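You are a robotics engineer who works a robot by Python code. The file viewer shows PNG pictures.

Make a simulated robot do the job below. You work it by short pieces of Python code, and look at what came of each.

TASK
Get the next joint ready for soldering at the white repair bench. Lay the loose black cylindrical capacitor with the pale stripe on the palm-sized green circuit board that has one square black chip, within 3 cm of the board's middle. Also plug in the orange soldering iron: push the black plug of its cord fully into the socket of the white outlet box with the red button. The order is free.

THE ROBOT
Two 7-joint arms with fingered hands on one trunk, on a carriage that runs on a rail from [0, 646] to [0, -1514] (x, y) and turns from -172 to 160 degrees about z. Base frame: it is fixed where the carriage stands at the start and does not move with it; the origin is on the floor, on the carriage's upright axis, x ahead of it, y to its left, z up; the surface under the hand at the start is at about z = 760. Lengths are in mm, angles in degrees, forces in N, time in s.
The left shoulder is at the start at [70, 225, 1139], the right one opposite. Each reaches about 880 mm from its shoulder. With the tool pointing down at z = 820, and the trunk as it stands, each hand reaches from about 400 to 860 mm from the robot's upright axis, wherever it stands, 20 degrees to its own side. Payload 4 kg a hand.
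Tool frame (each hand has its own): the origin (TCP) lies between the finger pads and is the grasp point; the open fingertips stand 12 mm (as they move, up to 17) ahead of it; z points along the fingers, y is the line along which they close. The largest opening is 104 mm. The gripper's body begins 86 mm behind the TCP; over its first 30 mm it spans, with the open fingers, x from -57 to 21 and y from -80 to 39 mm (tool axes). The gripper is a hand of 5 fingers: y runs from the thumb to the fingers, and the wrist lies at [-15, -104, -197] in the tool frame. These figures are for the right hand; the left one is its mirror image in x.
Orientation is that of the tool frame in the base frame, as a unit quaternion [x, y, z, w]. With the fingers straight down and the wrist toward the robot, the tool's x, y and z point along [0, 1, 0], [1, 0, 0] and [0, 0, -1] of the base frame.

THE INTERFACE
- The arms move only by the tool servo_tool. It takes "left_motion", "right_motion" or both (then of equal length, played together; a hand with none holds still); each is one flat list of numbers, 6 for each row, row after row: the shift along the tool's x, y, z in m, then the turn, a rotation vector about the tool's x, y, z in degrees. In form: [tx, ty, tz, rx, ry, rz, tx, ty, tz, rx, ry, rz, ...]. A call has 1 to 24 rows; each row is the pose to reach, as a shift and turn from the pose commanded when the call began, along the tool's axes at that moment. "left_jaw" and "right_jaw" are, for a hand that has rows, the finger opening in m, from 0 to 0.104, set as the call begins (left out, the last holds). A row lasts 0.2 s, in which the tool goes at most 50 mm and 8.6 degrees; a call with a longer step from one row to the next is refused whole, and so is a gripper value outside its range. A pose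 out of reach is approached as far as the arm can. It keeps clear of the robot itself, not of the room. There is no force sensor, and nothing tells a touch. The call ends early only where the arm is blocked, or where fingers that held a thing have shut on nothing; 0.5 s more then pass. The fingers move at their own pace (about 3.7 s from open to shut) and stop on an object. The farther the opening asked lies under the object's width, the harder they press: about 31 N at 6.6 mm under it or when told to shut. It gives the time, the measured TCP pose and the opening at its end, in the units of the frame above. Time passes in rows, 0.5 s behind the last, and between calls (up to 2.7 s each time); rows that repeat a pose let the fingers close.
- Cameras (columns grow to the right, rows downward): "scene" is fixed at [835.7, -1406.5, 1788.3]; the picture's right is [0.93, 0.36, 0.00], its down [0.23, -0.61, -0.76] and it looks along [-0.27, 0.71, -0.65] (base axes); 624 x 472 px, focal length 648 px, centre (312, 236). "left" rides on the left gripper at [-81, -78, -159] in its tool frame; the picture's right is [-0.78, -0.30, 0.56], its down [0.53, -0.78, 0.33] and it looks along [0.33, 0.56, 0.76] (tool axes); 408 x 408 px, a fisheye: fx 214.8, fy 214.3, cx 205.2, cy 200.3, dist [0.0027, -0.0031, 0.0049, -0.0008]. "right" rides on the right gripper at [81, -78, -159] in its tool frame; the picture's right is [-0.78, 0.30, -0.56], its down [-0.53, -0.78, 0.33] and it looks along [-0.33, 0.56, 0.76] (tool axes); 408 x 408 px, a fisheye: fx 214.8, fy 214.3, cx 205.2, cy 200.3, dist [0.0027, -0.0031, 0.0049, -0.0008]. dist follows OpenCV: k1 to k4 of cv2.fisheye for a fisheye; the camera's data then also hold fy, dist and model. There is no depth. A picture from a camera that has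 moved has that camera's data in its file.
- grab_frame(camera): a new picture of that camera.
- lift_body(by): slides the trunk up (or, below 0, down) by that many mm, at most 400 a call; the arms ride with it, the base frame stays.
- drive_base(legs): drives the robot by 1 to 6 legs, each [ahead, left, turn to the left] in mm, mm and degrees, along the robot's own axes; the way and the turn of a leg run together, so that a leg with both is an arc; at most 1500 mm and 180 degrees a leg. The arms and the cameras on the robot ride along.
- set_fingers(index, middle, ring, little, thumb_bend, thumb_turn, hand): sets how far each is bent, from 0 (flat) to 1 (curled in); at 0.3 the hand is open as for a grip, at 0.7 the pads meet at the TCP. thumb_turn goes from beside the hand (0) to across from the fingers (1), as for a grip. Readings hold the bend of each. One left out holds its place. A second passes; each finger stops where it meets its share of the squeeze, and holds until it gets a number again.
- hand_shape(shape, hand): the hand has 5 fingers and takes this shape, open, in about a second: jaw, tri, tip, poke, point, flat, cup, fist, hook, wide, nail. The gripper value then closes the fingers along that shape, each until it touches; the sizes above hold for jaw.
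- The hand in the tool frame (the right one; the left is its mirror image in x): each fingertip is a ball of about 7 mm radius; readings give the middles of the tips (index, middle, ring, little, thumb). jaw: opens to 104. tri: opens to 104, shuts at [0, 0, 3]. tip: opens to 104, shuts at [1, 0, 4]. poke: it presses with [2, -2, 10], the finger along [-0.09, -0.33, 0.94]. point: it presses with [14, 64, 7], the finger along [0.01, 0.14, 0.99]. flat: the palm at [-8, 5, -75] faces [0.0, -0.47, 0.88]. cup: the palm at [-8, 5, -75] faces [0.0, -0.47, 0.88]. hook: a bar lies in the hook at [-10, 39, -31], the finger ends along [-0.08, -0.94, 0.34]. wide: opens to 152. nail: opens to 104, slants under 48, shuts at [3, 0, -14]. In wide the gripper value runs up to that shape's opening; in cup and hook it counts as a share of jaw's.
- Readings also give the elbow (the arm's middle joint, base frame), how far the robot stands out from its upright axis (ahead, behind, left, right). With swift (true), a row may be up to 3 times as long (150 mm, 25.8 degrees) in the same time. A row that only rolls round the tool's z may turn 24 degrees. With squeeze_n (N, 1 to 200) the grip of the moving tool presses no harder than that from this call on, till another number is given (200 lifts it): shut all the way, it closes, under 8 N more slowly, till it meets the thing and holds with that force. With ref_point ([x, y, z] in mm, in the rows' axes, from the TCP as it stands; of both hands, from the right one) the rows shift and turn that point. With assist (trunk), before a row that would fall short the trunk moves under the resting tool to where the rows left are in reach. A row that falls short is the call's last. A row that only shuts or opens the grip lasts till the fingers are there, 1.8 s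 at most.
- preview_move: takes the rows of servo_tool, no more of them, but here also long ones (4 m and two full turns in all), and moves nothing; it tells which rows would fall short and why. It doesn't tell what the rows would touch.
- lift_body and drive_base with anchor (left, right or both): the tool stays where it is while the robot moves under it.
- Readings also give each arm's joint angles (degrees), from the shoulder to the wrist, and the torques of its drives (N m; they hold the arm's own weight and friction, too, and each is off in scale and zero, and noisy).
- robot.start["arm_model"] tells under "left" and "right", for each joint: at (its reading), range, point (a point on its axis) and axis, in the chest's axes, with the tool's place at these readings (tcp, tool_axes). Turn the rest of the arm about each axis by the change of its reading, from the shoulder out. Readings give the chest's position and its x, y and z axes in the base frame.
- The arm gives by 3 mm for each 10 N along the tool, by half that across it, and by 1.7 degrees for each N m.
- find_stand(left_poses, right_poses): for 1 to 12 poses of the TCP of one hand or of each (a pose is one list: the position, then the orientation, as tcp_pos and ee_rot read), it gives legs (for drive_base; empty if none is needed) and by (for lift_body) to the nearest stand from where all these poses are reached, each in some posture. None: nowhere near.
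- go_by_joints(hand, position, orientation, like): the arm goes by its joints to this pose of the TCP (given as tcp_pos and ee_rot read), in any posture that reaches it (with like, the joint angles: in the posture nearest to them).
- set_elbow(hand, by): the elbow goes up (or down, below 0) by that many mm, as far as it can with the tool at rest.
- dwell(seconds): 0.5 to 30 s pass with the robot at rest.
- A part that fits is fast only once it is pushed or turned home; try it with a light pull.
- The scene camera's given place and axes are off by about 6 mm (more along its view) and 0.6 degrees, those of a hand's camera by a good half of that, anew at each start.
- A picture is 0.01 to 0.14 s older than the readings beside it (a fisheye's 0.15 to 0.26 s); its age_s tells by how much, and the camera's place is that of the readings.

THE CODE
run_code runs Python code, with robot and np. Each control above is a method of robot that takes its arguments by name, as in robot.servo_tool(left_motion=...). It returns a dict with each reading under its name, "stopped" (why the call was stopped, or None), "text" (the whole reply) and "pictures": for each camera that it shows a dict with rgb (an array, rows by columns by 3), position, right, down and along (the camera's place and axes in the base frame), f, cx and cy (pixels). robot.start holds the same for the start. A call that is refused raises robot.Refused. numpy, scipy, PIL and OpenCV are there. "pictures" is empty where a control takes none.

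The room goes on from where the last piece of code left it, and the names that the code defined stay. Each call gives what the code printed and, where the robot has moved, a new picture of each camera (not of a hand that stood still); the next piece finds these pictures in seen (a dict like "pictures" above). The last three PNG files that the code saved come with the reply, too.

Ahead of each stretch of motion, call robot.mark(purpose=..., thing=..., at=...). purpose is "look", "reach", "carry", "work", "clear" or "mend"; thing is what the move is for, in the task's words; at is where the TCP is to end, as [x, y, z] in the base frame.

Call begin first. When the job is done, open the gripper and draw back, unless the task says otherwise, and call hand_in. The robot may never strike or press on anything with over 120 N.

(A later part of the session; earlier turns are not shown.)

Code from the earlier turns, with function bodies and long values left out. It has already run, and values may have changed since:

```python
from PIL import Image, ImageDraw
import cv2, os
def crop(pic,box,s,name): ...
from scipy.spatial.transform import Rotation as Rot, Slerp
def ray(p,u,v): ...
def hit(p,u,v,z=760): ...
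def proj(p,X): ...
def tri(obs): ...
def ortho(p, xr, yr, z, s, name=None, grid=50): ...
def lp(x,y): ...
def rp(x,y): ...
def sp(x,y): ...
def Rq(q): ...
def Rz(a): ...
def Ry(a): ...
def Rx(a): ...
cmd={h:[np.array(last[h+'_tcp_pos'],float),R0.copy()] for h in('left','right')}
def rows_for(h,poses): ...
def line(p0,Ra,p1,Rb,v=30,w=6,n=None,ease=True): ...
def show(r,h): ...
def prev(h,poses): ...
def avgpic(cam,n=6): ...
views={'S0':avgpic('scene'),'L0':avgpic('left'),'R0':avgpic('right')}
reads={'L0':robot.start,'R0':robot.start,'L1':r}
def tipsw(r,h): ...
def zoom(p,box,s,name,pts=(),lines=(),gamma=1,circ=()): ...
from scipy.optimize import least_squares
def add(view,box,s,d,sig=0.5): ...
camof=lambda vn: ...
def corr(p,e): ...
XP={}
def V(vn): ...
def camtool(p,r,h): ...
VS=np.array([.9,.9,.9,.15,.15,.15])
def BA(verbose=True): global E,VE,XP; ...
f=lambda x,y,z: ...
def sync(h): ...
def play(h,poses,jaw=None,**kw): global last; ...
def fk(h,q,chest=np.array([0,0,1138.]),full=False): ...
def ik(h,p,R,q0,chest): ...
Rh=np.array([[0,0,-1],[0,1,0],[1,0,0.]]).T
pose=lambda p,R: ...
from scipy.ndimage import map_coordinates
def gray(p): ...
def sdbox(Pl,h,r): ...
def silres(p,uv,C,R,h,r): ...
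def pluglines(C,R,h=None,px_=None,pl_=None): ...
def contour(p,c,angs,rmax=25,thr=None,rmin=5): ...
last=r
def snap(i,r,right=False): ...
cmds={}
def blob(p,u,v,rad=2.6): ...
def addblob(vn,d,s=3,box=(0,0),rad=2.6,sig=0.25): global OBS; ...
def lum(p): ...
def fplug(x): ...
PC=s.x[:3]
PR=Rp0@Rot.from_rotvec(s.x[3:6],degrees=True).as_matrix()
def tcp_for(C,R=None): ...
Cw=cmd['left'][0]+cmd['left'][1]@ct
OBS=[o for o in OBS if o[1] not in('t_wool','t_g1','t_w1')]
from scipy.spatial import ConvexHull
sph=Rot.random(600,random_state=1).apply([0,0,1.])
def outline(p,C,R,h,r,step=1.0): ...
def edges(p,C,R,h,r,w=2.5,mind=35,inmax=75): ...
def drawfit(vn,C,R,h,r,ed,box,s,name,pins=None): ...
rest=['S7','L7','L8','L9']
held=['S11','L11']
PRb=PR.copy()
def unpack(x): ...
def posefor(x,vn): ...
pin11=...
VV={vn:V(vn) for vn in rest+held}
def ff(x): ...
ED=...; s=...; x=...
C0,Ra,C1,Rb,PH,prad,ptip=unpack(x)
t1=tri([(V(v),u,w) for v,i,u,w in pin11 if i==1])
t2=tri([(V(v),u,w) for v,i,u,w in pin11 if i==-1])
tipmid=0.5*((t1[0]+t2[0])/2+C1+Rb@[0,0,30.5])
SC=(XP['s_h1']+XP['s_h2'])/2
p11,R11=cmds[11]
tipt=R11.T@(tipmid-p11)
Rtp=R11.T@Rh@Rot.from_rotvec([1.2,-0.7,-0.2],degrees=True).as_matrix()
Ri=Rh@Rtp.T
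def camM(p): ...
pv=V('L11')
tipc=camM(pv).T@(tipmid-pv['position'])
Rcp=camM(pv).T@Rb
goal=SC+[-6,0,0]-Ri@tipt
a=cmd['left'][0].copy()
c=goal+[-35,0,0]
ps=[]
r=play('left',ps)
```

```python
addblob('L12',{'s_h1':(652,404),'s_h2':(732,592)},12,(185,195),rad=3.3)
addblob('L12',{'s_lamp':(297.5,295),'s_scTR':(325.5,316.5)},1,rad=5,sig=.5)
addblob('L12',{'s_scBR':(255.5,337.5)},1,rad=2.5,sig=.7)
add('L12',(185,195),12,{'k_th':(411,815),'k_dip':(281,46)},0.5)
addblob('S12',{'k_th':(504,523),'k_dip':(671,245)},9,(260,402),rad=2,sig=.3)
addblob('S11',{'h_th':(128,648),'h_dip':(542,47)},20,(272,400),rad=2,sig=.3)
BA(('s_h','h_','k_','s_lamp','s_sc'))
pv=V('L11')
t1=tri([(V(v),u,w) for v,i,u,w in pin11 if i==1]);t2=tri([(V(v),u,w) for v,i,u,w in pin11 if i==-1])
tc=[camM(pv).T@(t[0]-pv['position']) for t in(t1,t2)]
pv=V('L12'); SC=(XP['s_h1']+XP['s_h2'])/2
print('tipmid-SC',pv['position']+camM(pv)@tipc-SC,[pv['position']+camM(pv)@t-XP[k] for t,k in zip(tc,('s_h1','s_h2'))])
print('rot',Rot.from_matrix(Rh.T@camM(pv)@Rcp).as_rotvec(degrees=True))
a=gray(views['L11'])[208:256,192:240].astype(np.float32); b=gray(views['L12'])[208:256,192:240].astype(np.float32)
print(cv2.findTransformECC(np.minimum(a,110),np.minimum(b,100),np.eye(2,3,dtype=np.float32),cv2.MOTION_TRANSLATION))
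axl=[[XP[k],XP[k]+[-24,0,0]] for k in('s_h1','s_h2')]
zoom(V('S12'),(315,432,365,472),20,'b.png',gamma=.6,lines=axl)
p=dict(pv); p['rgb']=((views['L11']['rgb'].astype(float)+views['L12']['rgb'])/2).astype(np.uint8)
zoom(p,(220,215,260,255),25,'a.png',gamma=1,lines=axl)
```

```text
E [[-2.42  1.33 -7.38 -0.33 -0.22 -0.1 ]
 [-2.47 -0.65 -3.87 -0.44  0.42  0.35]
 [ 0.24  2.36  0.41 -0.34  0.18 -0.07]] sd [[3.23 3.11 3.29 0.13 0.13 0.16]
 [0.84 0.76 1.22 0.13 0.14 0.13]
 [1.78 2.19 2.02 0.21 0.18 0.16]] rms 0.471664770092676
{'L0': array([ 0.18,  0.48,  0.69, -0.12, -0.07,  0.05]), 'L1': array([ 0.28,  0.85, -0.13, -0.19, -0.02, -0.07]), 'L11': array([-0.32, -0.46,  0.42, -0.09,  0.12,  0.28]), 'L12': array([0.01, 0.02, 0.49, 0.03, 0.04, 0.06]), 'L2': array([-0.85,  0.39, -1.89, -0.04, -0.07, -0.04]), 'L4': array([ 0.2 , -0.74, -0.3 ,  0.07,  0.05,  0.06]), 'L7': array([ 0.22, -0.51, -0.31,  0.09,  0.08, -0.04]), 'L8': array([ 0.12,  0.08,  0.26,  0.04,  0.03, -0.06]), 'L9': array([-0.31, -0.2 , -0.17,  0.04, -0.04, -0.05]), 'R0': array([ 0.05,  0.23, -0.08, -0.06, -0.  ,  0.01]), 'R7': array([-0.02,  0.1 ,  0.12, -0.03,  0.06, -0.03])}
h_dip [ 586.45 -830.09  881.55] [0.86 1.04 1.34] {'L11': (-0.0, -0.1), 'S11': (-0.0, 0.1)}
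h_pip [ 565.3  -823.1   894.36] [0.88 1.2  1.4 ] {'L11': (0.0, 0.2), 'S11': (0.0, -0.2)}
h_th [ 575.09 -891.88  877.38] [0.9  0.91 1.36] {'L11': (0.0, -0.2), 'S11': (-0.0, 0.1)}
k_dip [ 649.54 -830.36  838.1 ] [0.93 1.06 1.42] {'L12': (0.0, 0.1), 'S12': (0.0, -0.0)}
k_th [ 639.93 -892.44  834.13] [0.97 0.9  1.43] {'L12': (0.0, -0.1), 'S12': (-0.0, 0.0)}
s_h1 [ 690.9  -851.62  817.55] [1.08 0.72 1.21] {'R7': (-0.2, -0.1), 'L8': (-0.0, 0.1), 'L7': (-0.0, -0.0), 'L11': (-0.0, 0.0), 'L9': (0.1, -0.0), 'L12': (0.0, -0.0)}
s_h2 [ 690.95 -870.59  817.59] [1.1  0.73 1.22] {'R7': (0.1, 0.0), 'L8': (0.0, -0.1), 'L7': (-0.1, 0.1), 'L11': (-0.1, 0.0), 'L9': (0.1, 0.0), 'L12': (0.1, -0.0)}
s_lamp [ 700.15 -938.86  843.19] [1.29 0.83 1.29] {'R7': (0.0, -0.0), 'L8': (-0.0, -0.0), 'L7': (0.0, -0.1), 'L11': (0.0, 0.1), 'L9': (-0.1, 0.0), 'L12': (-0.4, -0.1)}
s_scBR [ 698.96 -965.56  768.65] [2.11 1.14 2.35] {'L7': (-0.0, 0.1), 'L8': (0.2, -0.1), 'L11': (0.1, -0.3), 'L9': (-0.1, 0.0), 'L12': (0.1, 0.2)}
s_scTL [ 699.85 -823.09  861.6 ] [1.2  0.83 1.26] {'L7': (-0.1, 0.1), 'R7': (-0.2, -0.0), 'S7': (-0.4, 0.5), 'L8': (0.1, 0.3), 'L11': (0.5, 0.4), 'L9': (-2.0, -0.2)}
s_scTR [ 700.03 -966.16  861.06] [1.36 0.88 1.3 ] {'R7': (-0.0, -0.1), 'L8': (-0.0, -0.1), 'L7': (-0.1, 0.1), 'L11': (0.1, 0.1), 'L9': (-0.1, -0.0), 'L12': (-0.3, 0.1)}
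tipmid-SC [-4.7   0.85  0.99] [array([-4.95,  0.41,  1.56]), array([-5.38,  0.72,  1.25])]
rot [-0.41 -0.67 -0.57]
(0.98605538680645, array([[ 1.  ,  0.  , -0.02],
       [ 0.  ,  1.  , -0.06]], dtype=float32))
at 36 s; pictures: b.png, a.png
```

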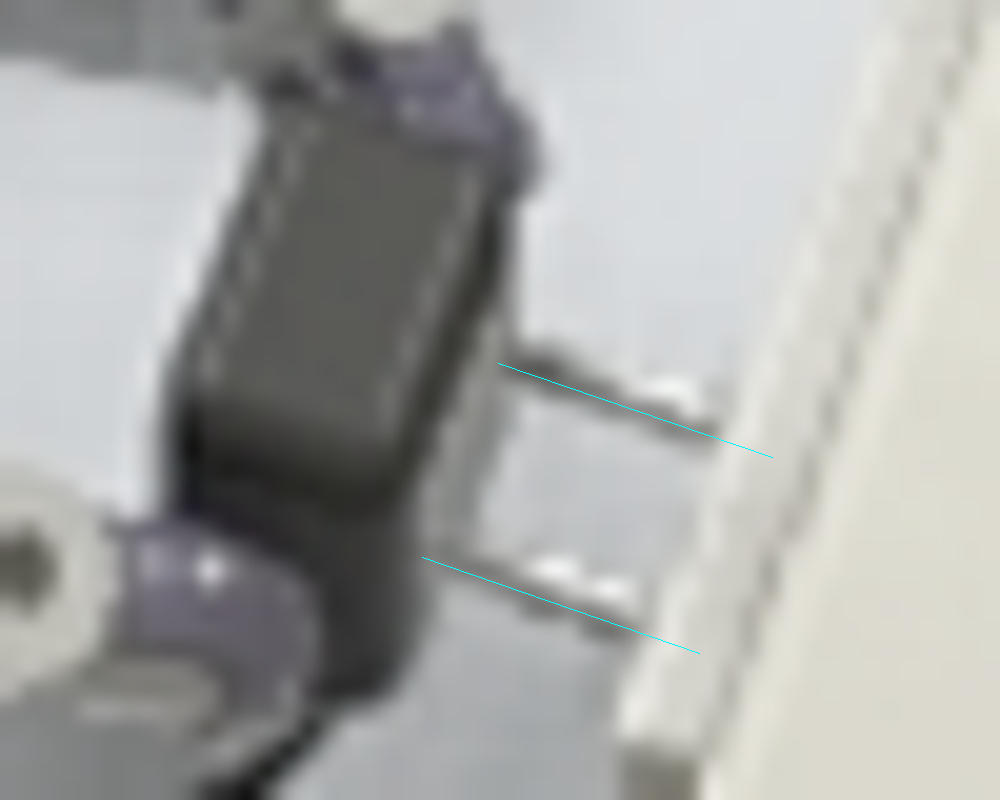

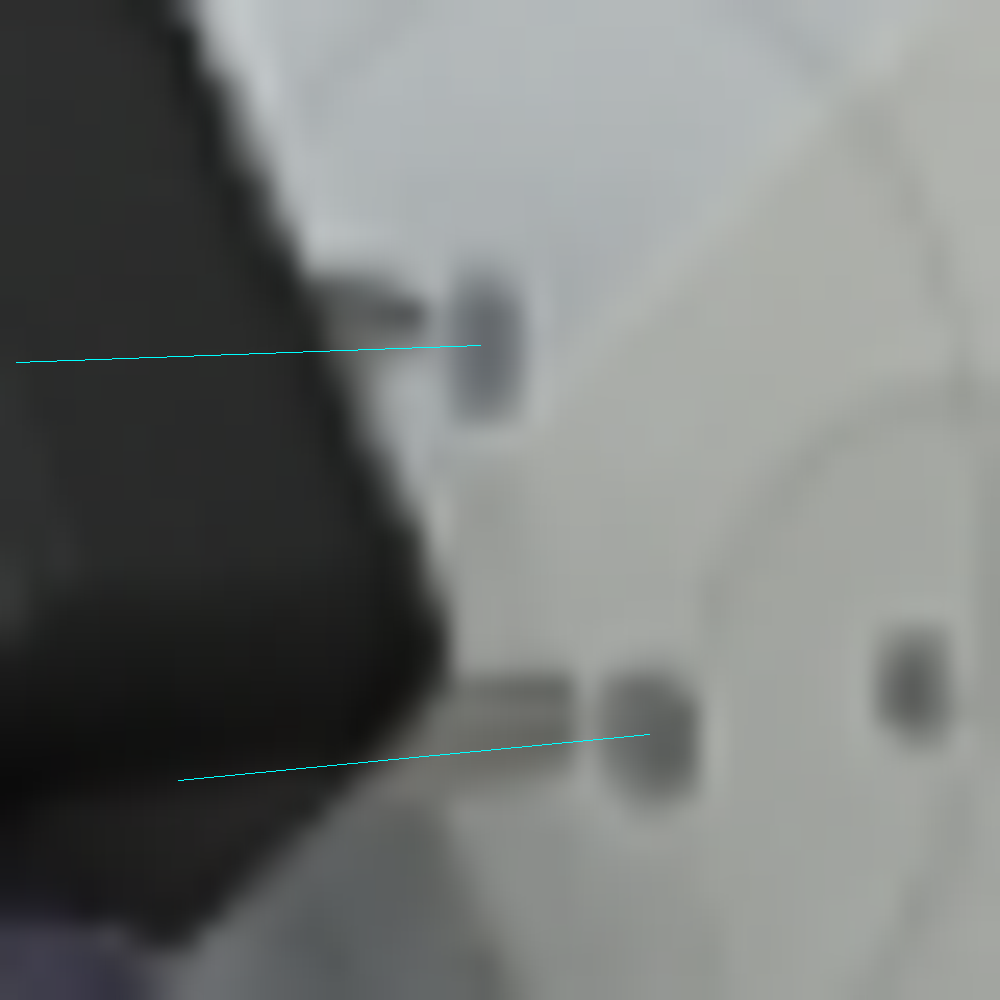

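```python
g1=cmd['left'][0]+[0,-0.65,-1.0]
robot.mark(purpose='work',thing='black plug into the socket of the white outlet box',at=[float(x) for x in g1+[25,0,0]])
r=play('left',[(g1+[d,0,0],Ri) for d in(1,3,5,7,9)])
snap(13,r,True)
def relpose(vn,ref='L12'):
    # camera pose from the box's features, started at the readings
    pv=V(vn); ks=['s_lamp','s_scTR','s_scBR']; out={}
    for k,rad in zip(ks,(5,5,2.5)):
        u,v=proj(pv,XP[k]); out[k]=np.array(blob(views[vn],u,v,rad))-blob(views[ref],*proj(V(ref),XP[k]),rad)
        out[k]=(out[k],proj(V(ref),XP[k]-[10,0,0])-proj(V(ref),XP[k]))
    return out
print(relpose('L13'))
for k in('L12','L13'): print(fk('left',reads[k]['left_joint angles'],np.array([0,-1016.9,1138.6]))[0],views[k]['position'])
zoom(V('L13'),(185,195,275,285),12,'a.png',gamma=.7)
zoom(V('S13'),(315,432,365,472),20,'b.png',gamma=.6,lines=axl)
def slip(vn,ref='L12'):
    a=gray(views[ref])[208:256,192:240].astype(np.float32); b=gray(views[vn])[208:256,192:240].astype(np.float32)
    return cv2.findTransformECC(np.minimum(a,100),np.minimum(b,100),np.eye(2,3,dtype=np.float32),cv2.MOTION_EUCLIDEAN)
print(slip('L13'))
```

```text
t 37.6 stop None pos [659.0, -861.6, 817.1] q [-0.01, 0.857, 0.003, 0.515] w 26.5
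 cmd [ 657.33 -861.23  816.49] roterr [-0.25 -0.19  0.35]
 j [29.9, 10.7, -46.6, 87.6, -39.0, -92.1, 151.5] tq [7.8, -1.11, 2.32, 3.86, -1.69, 0.41, 0.06] elb [252.9, -744.6, 854.8] chest [-0.0, -1016.7, 1138.7]
 tips [[-10.3, 21.5, 4.2], [9.3, 21.5, 4.4], [25.2, -4.0, -66.2], [37.0, -6.3, -70.2], [-0.7, -22.7, 3.4]]
noise 3.3656568143735432
noise 1.082537296592552
noise 2.134526807397443
{'s_lamp': (array([-5.05,  2.02]), array([-6.75,  3.03])), 's_scTR': (array([-4.38,  3.19]), array([-6.06,  4.38])), 's_scBR': (array([-5.4 ,  2.33]), array([-6.83,  3.  ]))}
[ 647.48 -854.31  818.51] [ 548.3 -940.9  965.4]
[ 656.   -855.99  817.17] [ 556.5 -941.6  965. ]
(0.956201014884565, array([[ 1.  ,  0.  , -0.06],
       [-0.  ,  1.  ,  0.12]], dtype=float32))
at 38 s; pictures: scene, left, a.png, b.png
```

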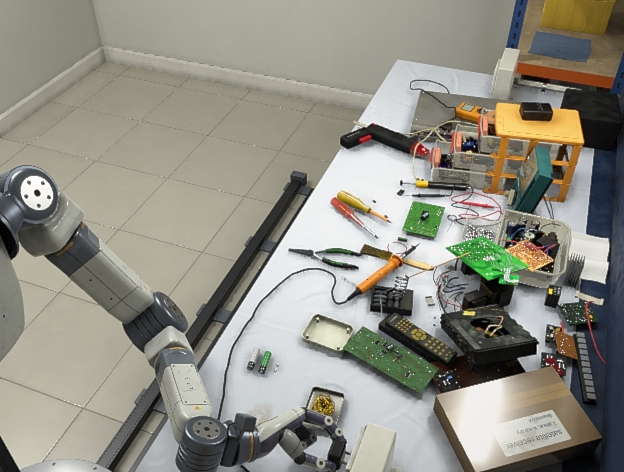

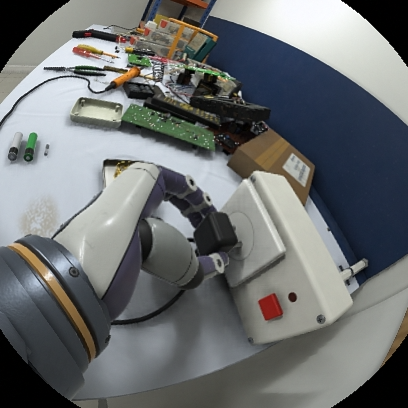

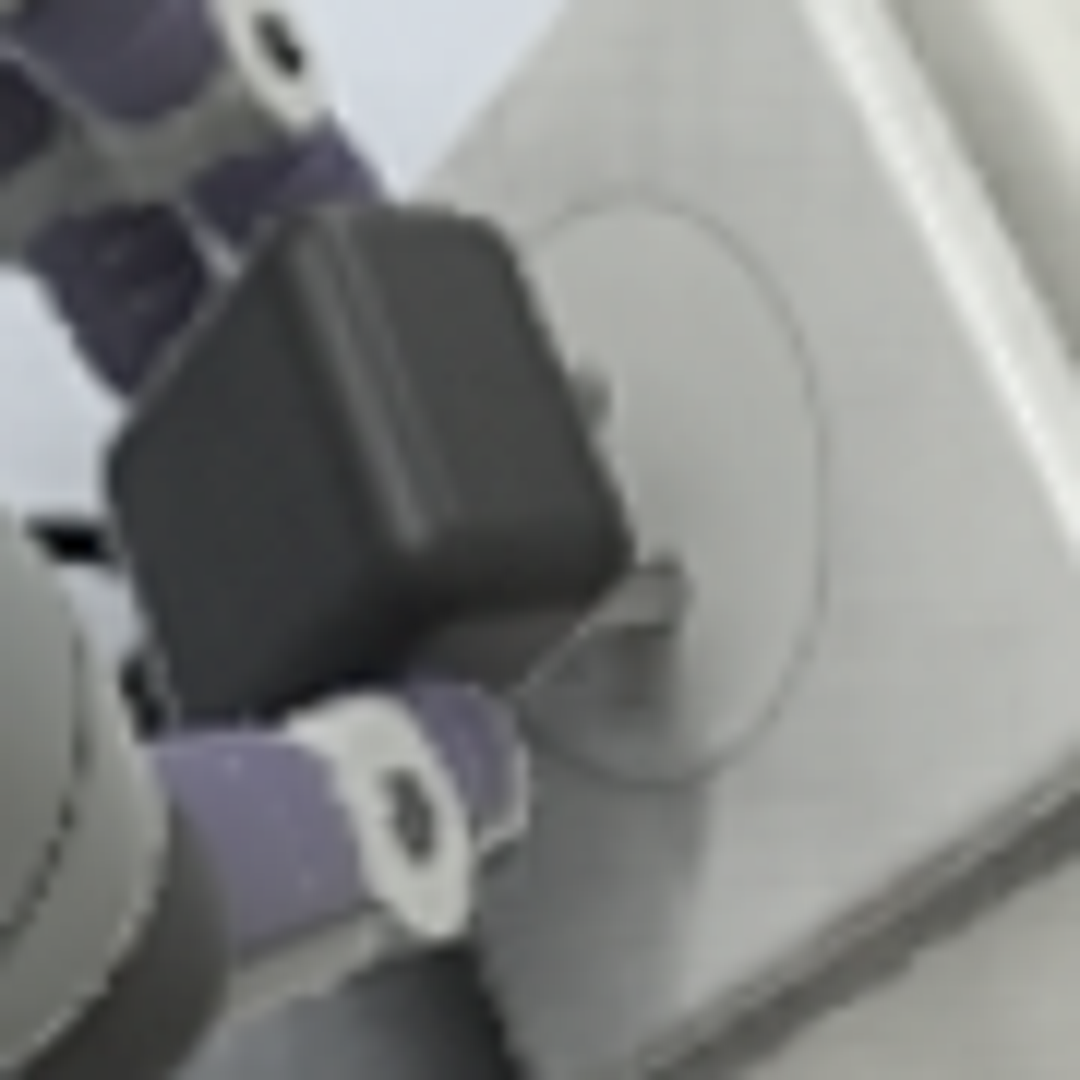

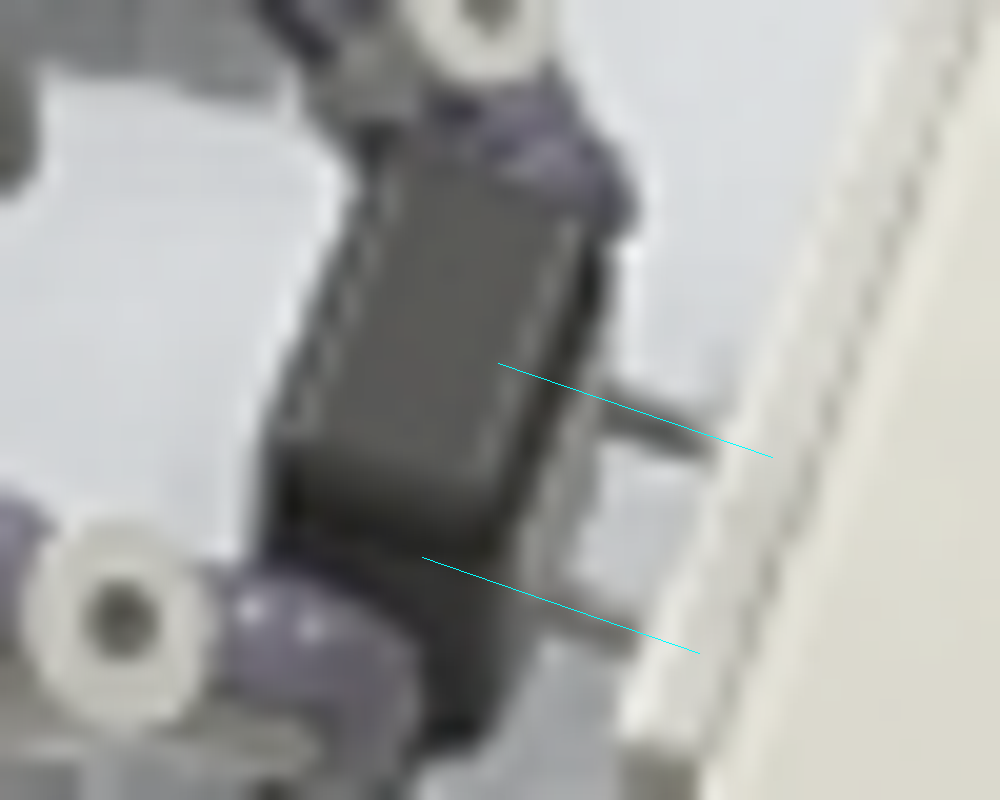

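```python
g2=g1+[0,0.4,0]
r=play('left',[(g2+[d,0,0],Ri) for d in(12,15,18,21,24,26,28)])
snap(14,r,True)
def report(i):
    k='L%d'%i
    print('fk',fk('left',reads[k]['left_joint angles'],np.array([0,-1016.9,1138.6]))[0]-fk('left',reads['L12']['left_joint angles'],np.array([0,-1016.9,1138.6]))[0],views[k]['position']-views['L12']['position'])
    print(slip(k))
    Cf=SC+[-11.3,0,0]
    drawfit(k,Cf,Rh,PH,prad,[],(175,190,265,280),12,'a.png')
    drawfit('S%d'%i,Cf,Rh,PH,prad,[],(315,428,365,472),20,'b.png')
    zoom(V('R%d'%i),(0,35,70,125),12,'c.png',gamma=.6)
report(14)
```

```text
t 39.2 stop None pos [670.4, -861.4, 818.0] q [-0.009, 0.857, 0.004, 0.514] w 26.6
 cmd [ 676.33 -860.83  816.49] roterr [-0.09 -0.09  0.31]
 j [31.5, 9.6, -45.9, 84.3, -38.6, -90.6, 151.5] tq [11.86, -1.43, 4.48, 3.56, -2.09, 1.91, 0.18] elb [260.9, -751.4, 859.3] chest [-1.1, -1016.9, 1139.0]
 tips [[-9.6, 22.3, 3.3], [11.0, 22.0, 3.6], [25.2, -4.0, -66.2], [37.0, -6.3, -70.2], [1.5, -21.8, 1.4]]
noise 3.8991824150250523
noise 1.0834142939841516
noise 2.176403039848108
fk [22.85 -1.4  -1.63] [21.2 -1.7 -0.6]
(0.8846985321063017, array([[ 1.  ,  0.02, -1.82],
       [-0.02,  1.  ,  1.1 ]], dtype=float32))
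at 39 s; pictures: scene, left, a.png, b.png, c.png
```

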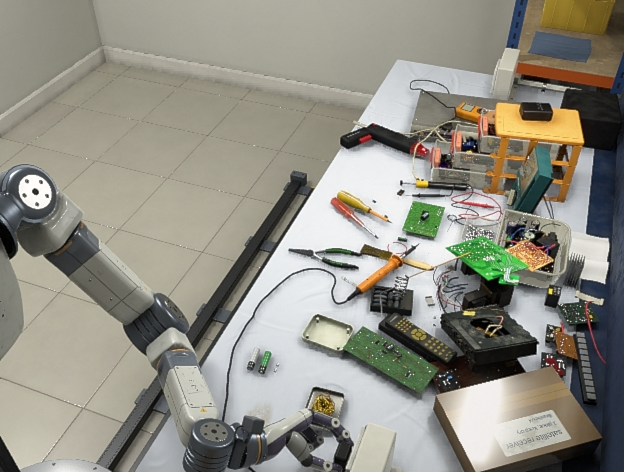

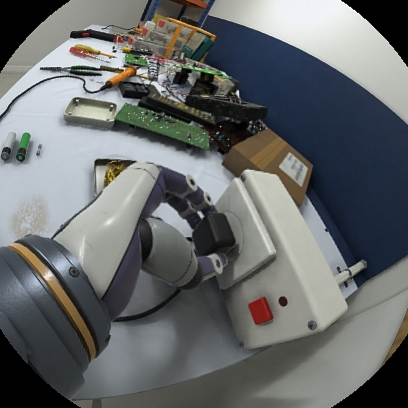

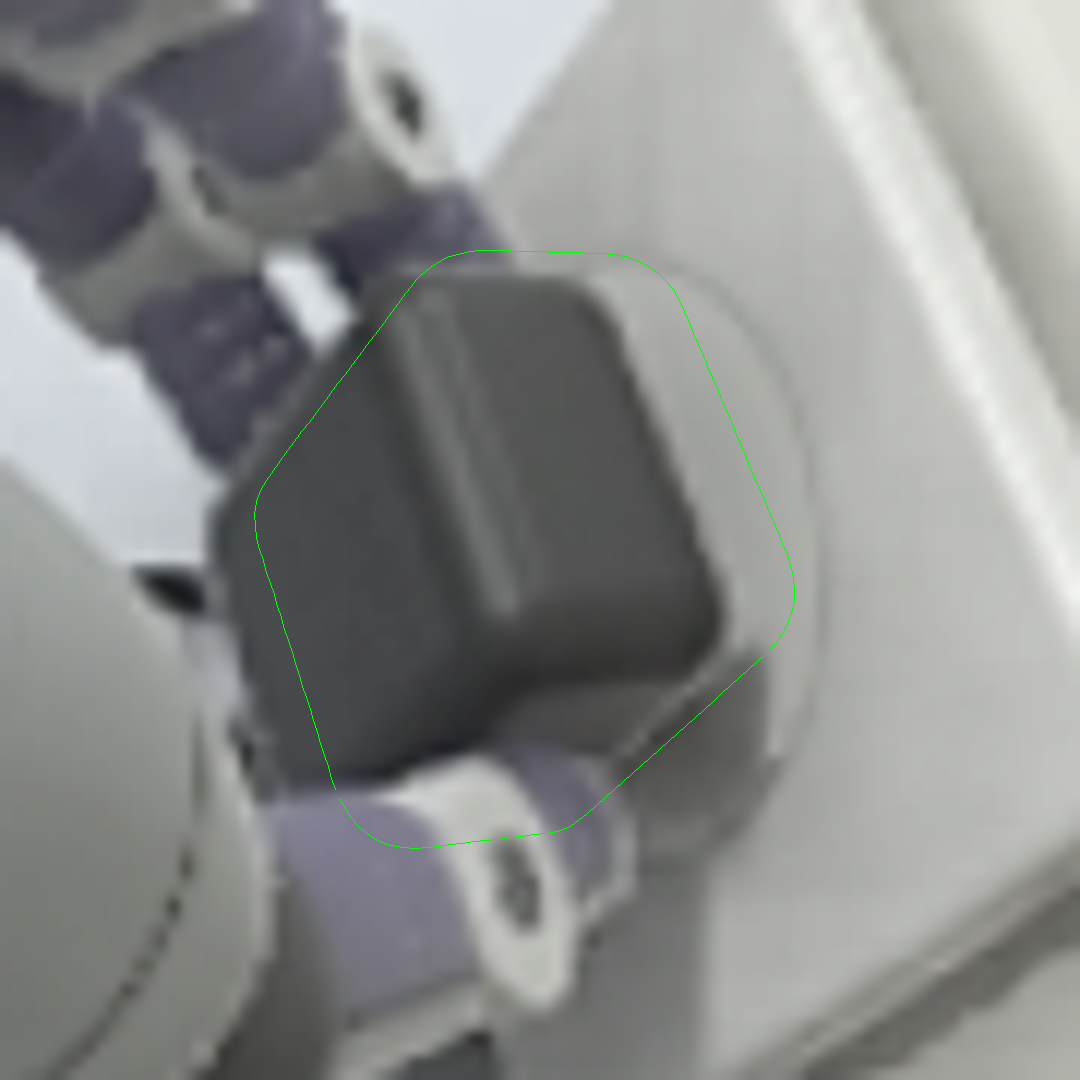

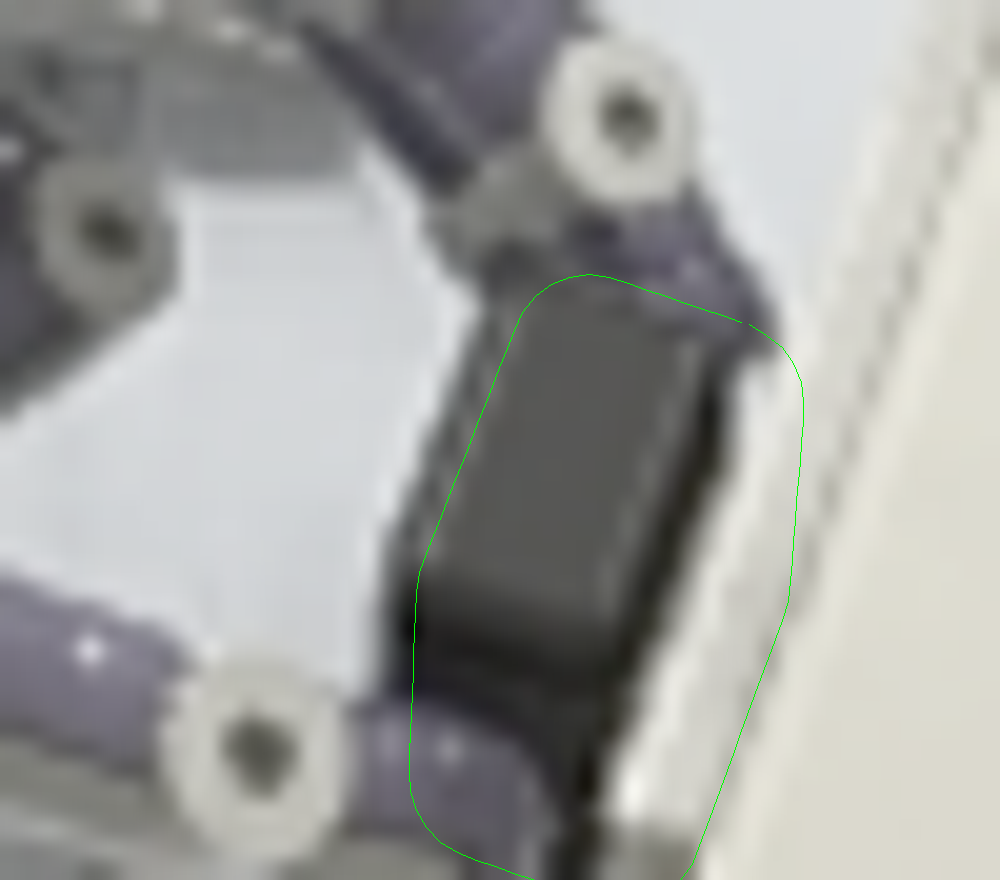

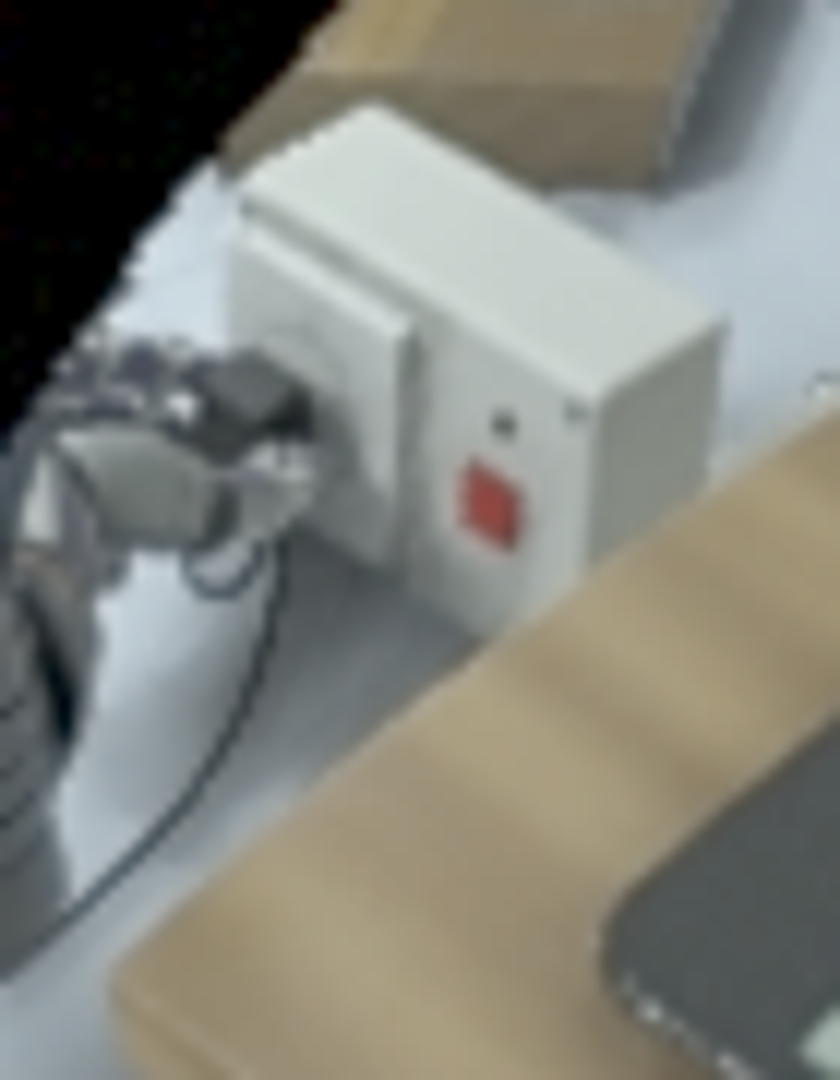

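```python
def campose(vn):
    # refine the hand camera's pose on the box's marks
    p0=V(vn); ks=['s_lamp','s_scTR','s_scBR']; ob=[]
    for k,rad in zip(ks,(5,5,2.5)):
        ref=np.array(blob(views['L12'],*proj(V('L12'),XP[k]),rad))-proj(V('L12'),XP[k])
        ob.append(np.array(blob(views[vn],*proj(p0,XP[k]),rad))-ref)
    f=lambda e:np.r_[((proj(corr(p0,e),np.array([XP[k] for k in ks]))-ob)/.2).ravel(),e/VS]
    e=least_squares(f,np.zeros(6)).x; return corr(p0,e)
def plugfit(i,x0,w0=3):
    ps_={'L':campose('L%d'%i),'S':V('S%d'%i)}
    y=np.r_[x0,SC[1],SC[2],0,0,0]; Rf=lambda y:Rh@Rot.from_rotvec(y[3:],degrees=True).as_matrix()
    for w in(w0,2,1.2):
        ed={k:edges(p,y[:3],Rf(y),PH,prad,w) for k,p in ps_.items()}
        c=proj(ps_['S'],y[:3]); ed['S']=ed['S'][((ed['S']-c)@[0.93,0.35]<-3)]
        def f(y):
            res=[(y[1:3]-SC[1:])/1.0,y[3:]/2]
            for k,p in ps_.items():
                res.append((silres(p,ed[k],y[:3],Rf(y),PH,prad)/(np.linalg.norm(y[:3]-p['position'])/p['f'])+.47)/.35)
            return np.concatenate(res)
        y=least_squares(f,y,loss='cauchy').x
    print('plug centre - socket',y[:3]-SC,'rot',y[3:]); return y,ps_
plugfit(12,655.5);plugfit(13,664);y14,_=plugfit(14,675)
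print(tipsw(last,'left')-SC, hit(V('S14'),315+782/20-.5,428+345/20-.5,826)-SC)
r=play('left',[(g2+[d,0,0.3],Ri) for d in(30,32,34,35.5)])
snap(15,r,True); report(15); y15,_=plugfit(15,678)
print(tipsw(last,'left')-SC)
```

```text
plug centre - socket [-35.05   0.77   0.57] rot [-0.45 -0.9  -0.63]
plug centre - socket [-26.68   0.85  -0.54] rot [ 0.07  0.37 -1.09]
plug centre - socket [-15.71   0.91  -1.07] rot [ 0.83 -0.37 -0.51]
[[-13.53  22.17   7.29]
 [-22.96  21.64 -11.02]
 [-90.7   -5.64   9.38]
 [-99.74  -8.14   0.86]
 [-19.57 -22.08  -1.5 ]] [-3.59 21.71  8.43]
t 40.3 stop None pos [675.2, -861.2, 817.9] q [-0.012, 0.858, 0.002, 0.513] w 27.0
 cmd [ 683.83 -860.83  816.79] roterr [-0.47  0.07  0.49]
 j [32.1, 9.1, -45.5, 82.9, -38.4, -90.0, 151.6] tq [13.69, -0.55, 5.53, 2.89, -2.72, 2.26, 0.12] elb [261.5, -752.4, 862.6] chest [-3.3, -1017.0, 1139.0]
 tips [[-8.9, 21.8, 3.0], [8.8, 22.6, 4.3], [25.2, -4.0, -66.2], [37.0, -6.3, -70.2], [1.6, -22.4, 2.0]]
noise 5.056442929085209
noise 1.0807986777524377
noise 1.1793948446436293
fk [28.42 -0.96 -2.37] [27.1 -0.6  1.4]
(0.9404534750432455, array([[ 1.  , -0.02, -1.58],
       [ 0.02,  1.  ,  0.57]], dtype=float32))
plug centre - socket [-10.98   0.85  -0.78] rot [ 2.35 -0.54 -0.85]
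[[ -9.37  21.92   6.56]
 [-16.61  22.41  -9.66]
 [-85.86  -5.6    9.51]
 [-94.91  -8.18   1.03]
 [-14.21 -22.48  -1.83]]
at 40 s; pictures: scene, left, a.png, b.png, c.png
```

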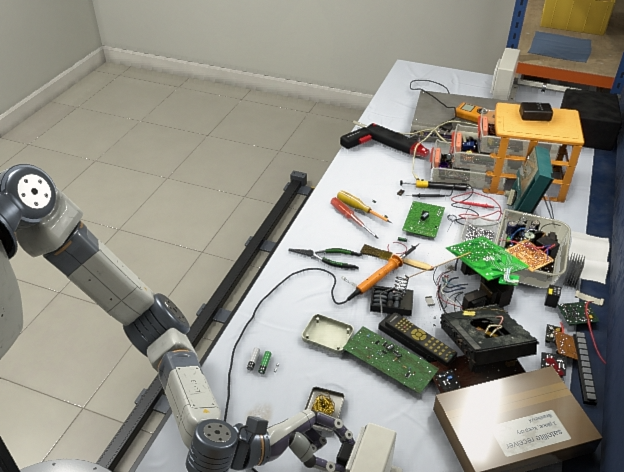

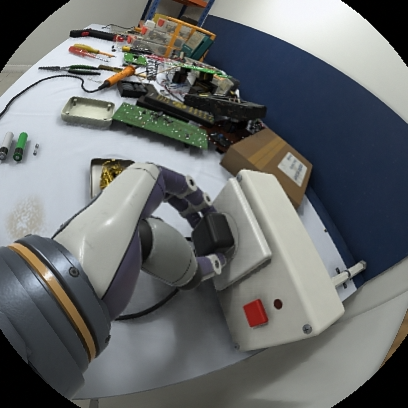

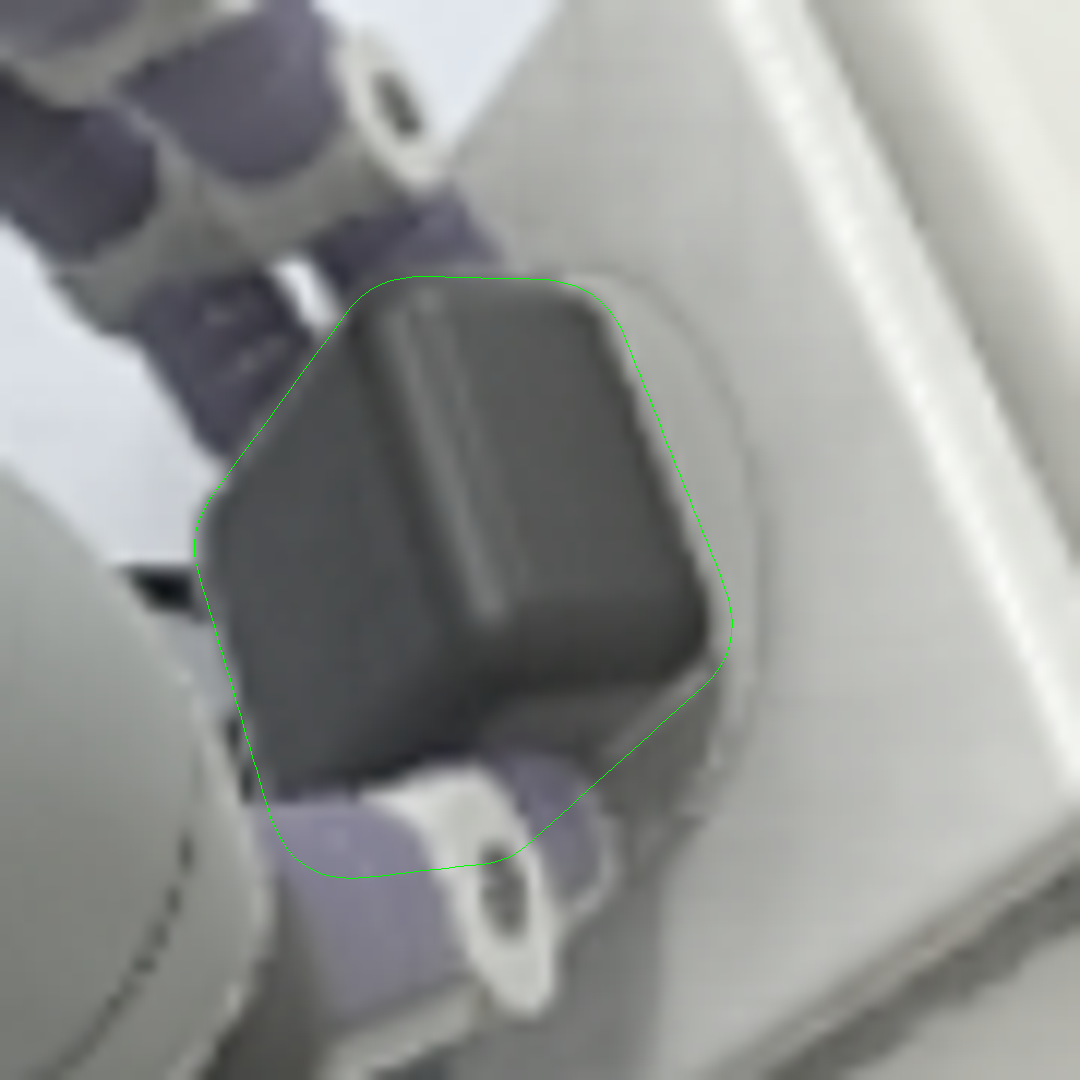

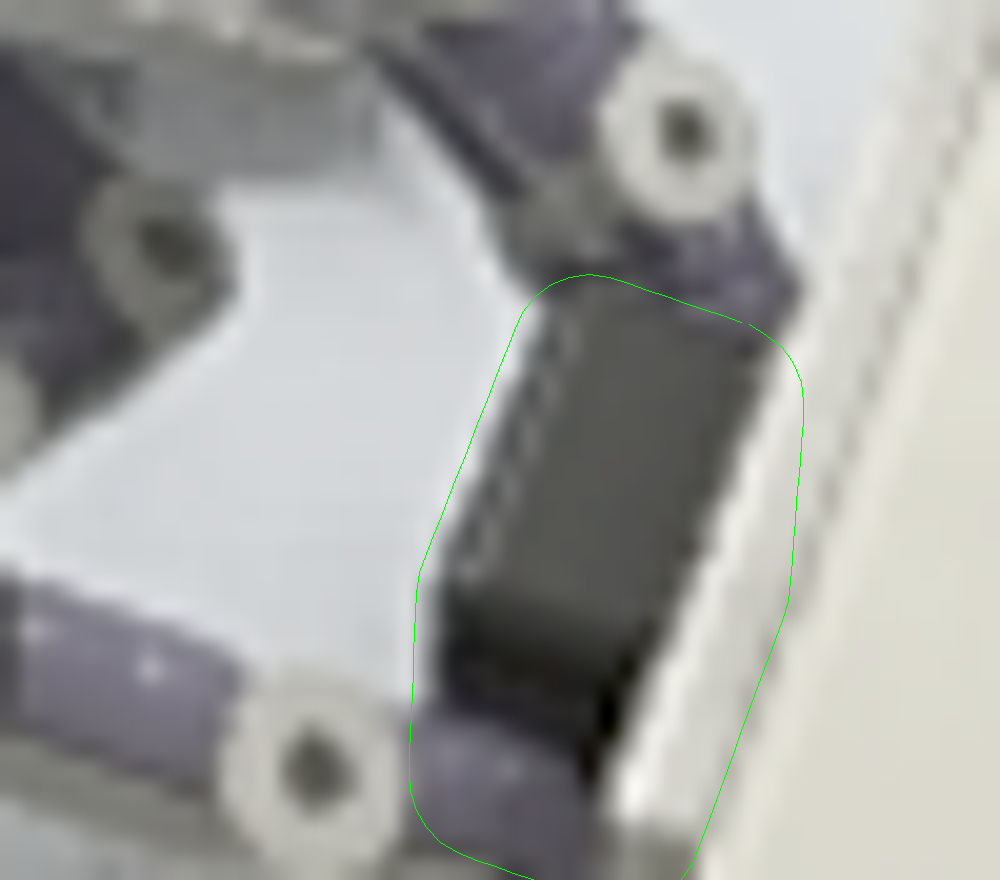

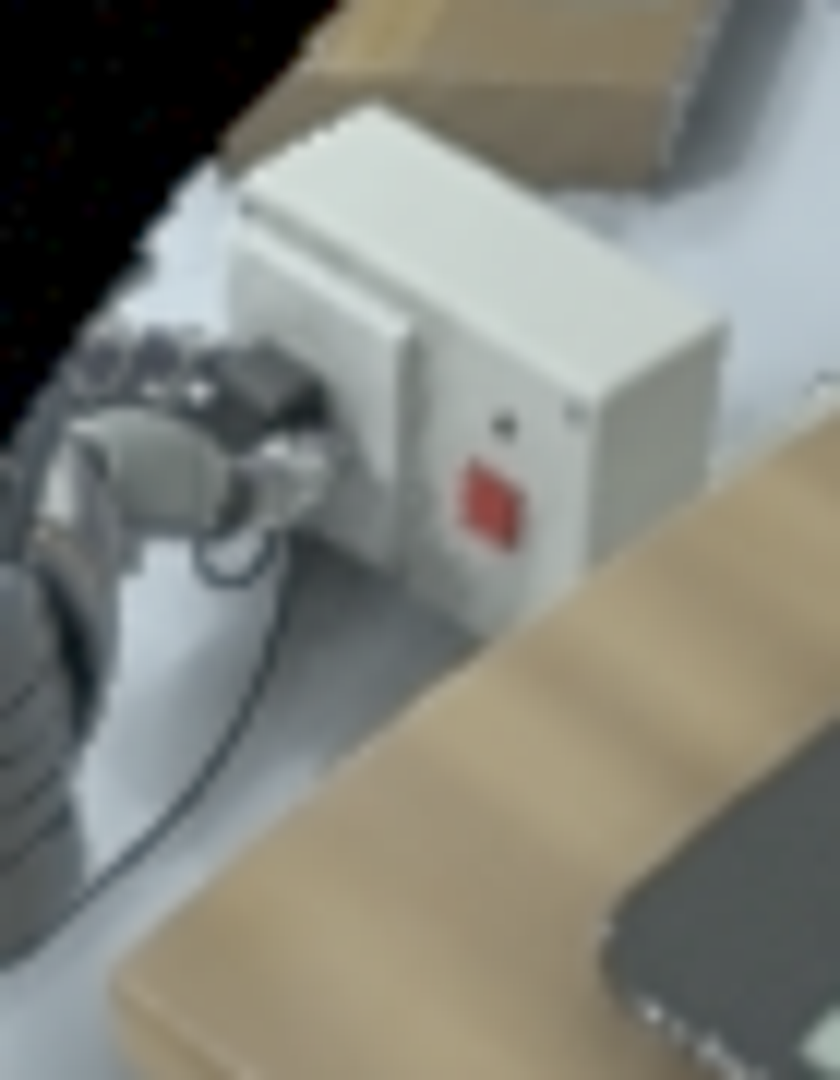

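```python
r=play('left',[(g2+[d,0,0.3],Ri) for d in(37.5,39.5,40.5)])
snap(16,r,True); report(16); y16,_=plugfit(16,680)
print(tipsw(last,'left')-SC)
def backedge(vn):
    g=gray(views[vn]); out=[]
    for v in range(446,455):
        row=g[v,328:345]; hi=row[:3].mean(); j=np.argmax(row<(hi+40)/2); out.append(328+j-1+(row[j-1]-(hi+40)/2)/(row[j-1]-row[j]))
    return np.mean(out)
print([backedge(k) for k in('S14','S15','S16')])
```

```text
t 41.0 stop None pos [676.5, -861.4, 818.5] q [-0.015, 0.858, 0.004, 0.513] w 27.5
 cmd [ 688.83 -860.83  816.79] roterr [-0.45  0.07  0.9 ]
 j [32.3, 8.8, -45.4, 82.4, -38.5, -90.2, 151.8] tq [15.11, -0.66, 7.64, 2.84, -2.84, 3.28, -0.01] elb [264.0, -757.4, 860.7] chest [-2.3, -1017.6, 1138.9]
 tips [[-8.9, 21.8, 3.0], [8.8, 22.6, 4.3], [25.2, -4.0, -66.2], [37.0, -6.3, -70.2], [1.6, -22.4, 2.0]]
noise 9.175101503610879
noise 1.0812149190361218
noise 2.117647178582102
fk [29.34 -0.77 -2.45] [28.2 -1.3  0.6]
(0.9351393311585847, array([[ 1.  , -0.01, -1.78],
       [ 0.01,  1.  ,  0.63]], dtype=float32))
plug centre - socket [-10.74   0.66  -0.87] rot [ 1.11 -0.49 -0.38]
[[ -8.23  21.76   7.16]
 [-15.48  22.2   -9.05]
 [-84.52  -6.31  10.11]
 [-93.55  -8.95   1.63]
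 [-12.75 -22.67  -1.23]]
[np.float64(335.7450899994091), np.float64(338.82691896741613), np.float64(338.9814471171974)]
at 41 s; pictures: scene, a.png, b.png, c.png
```

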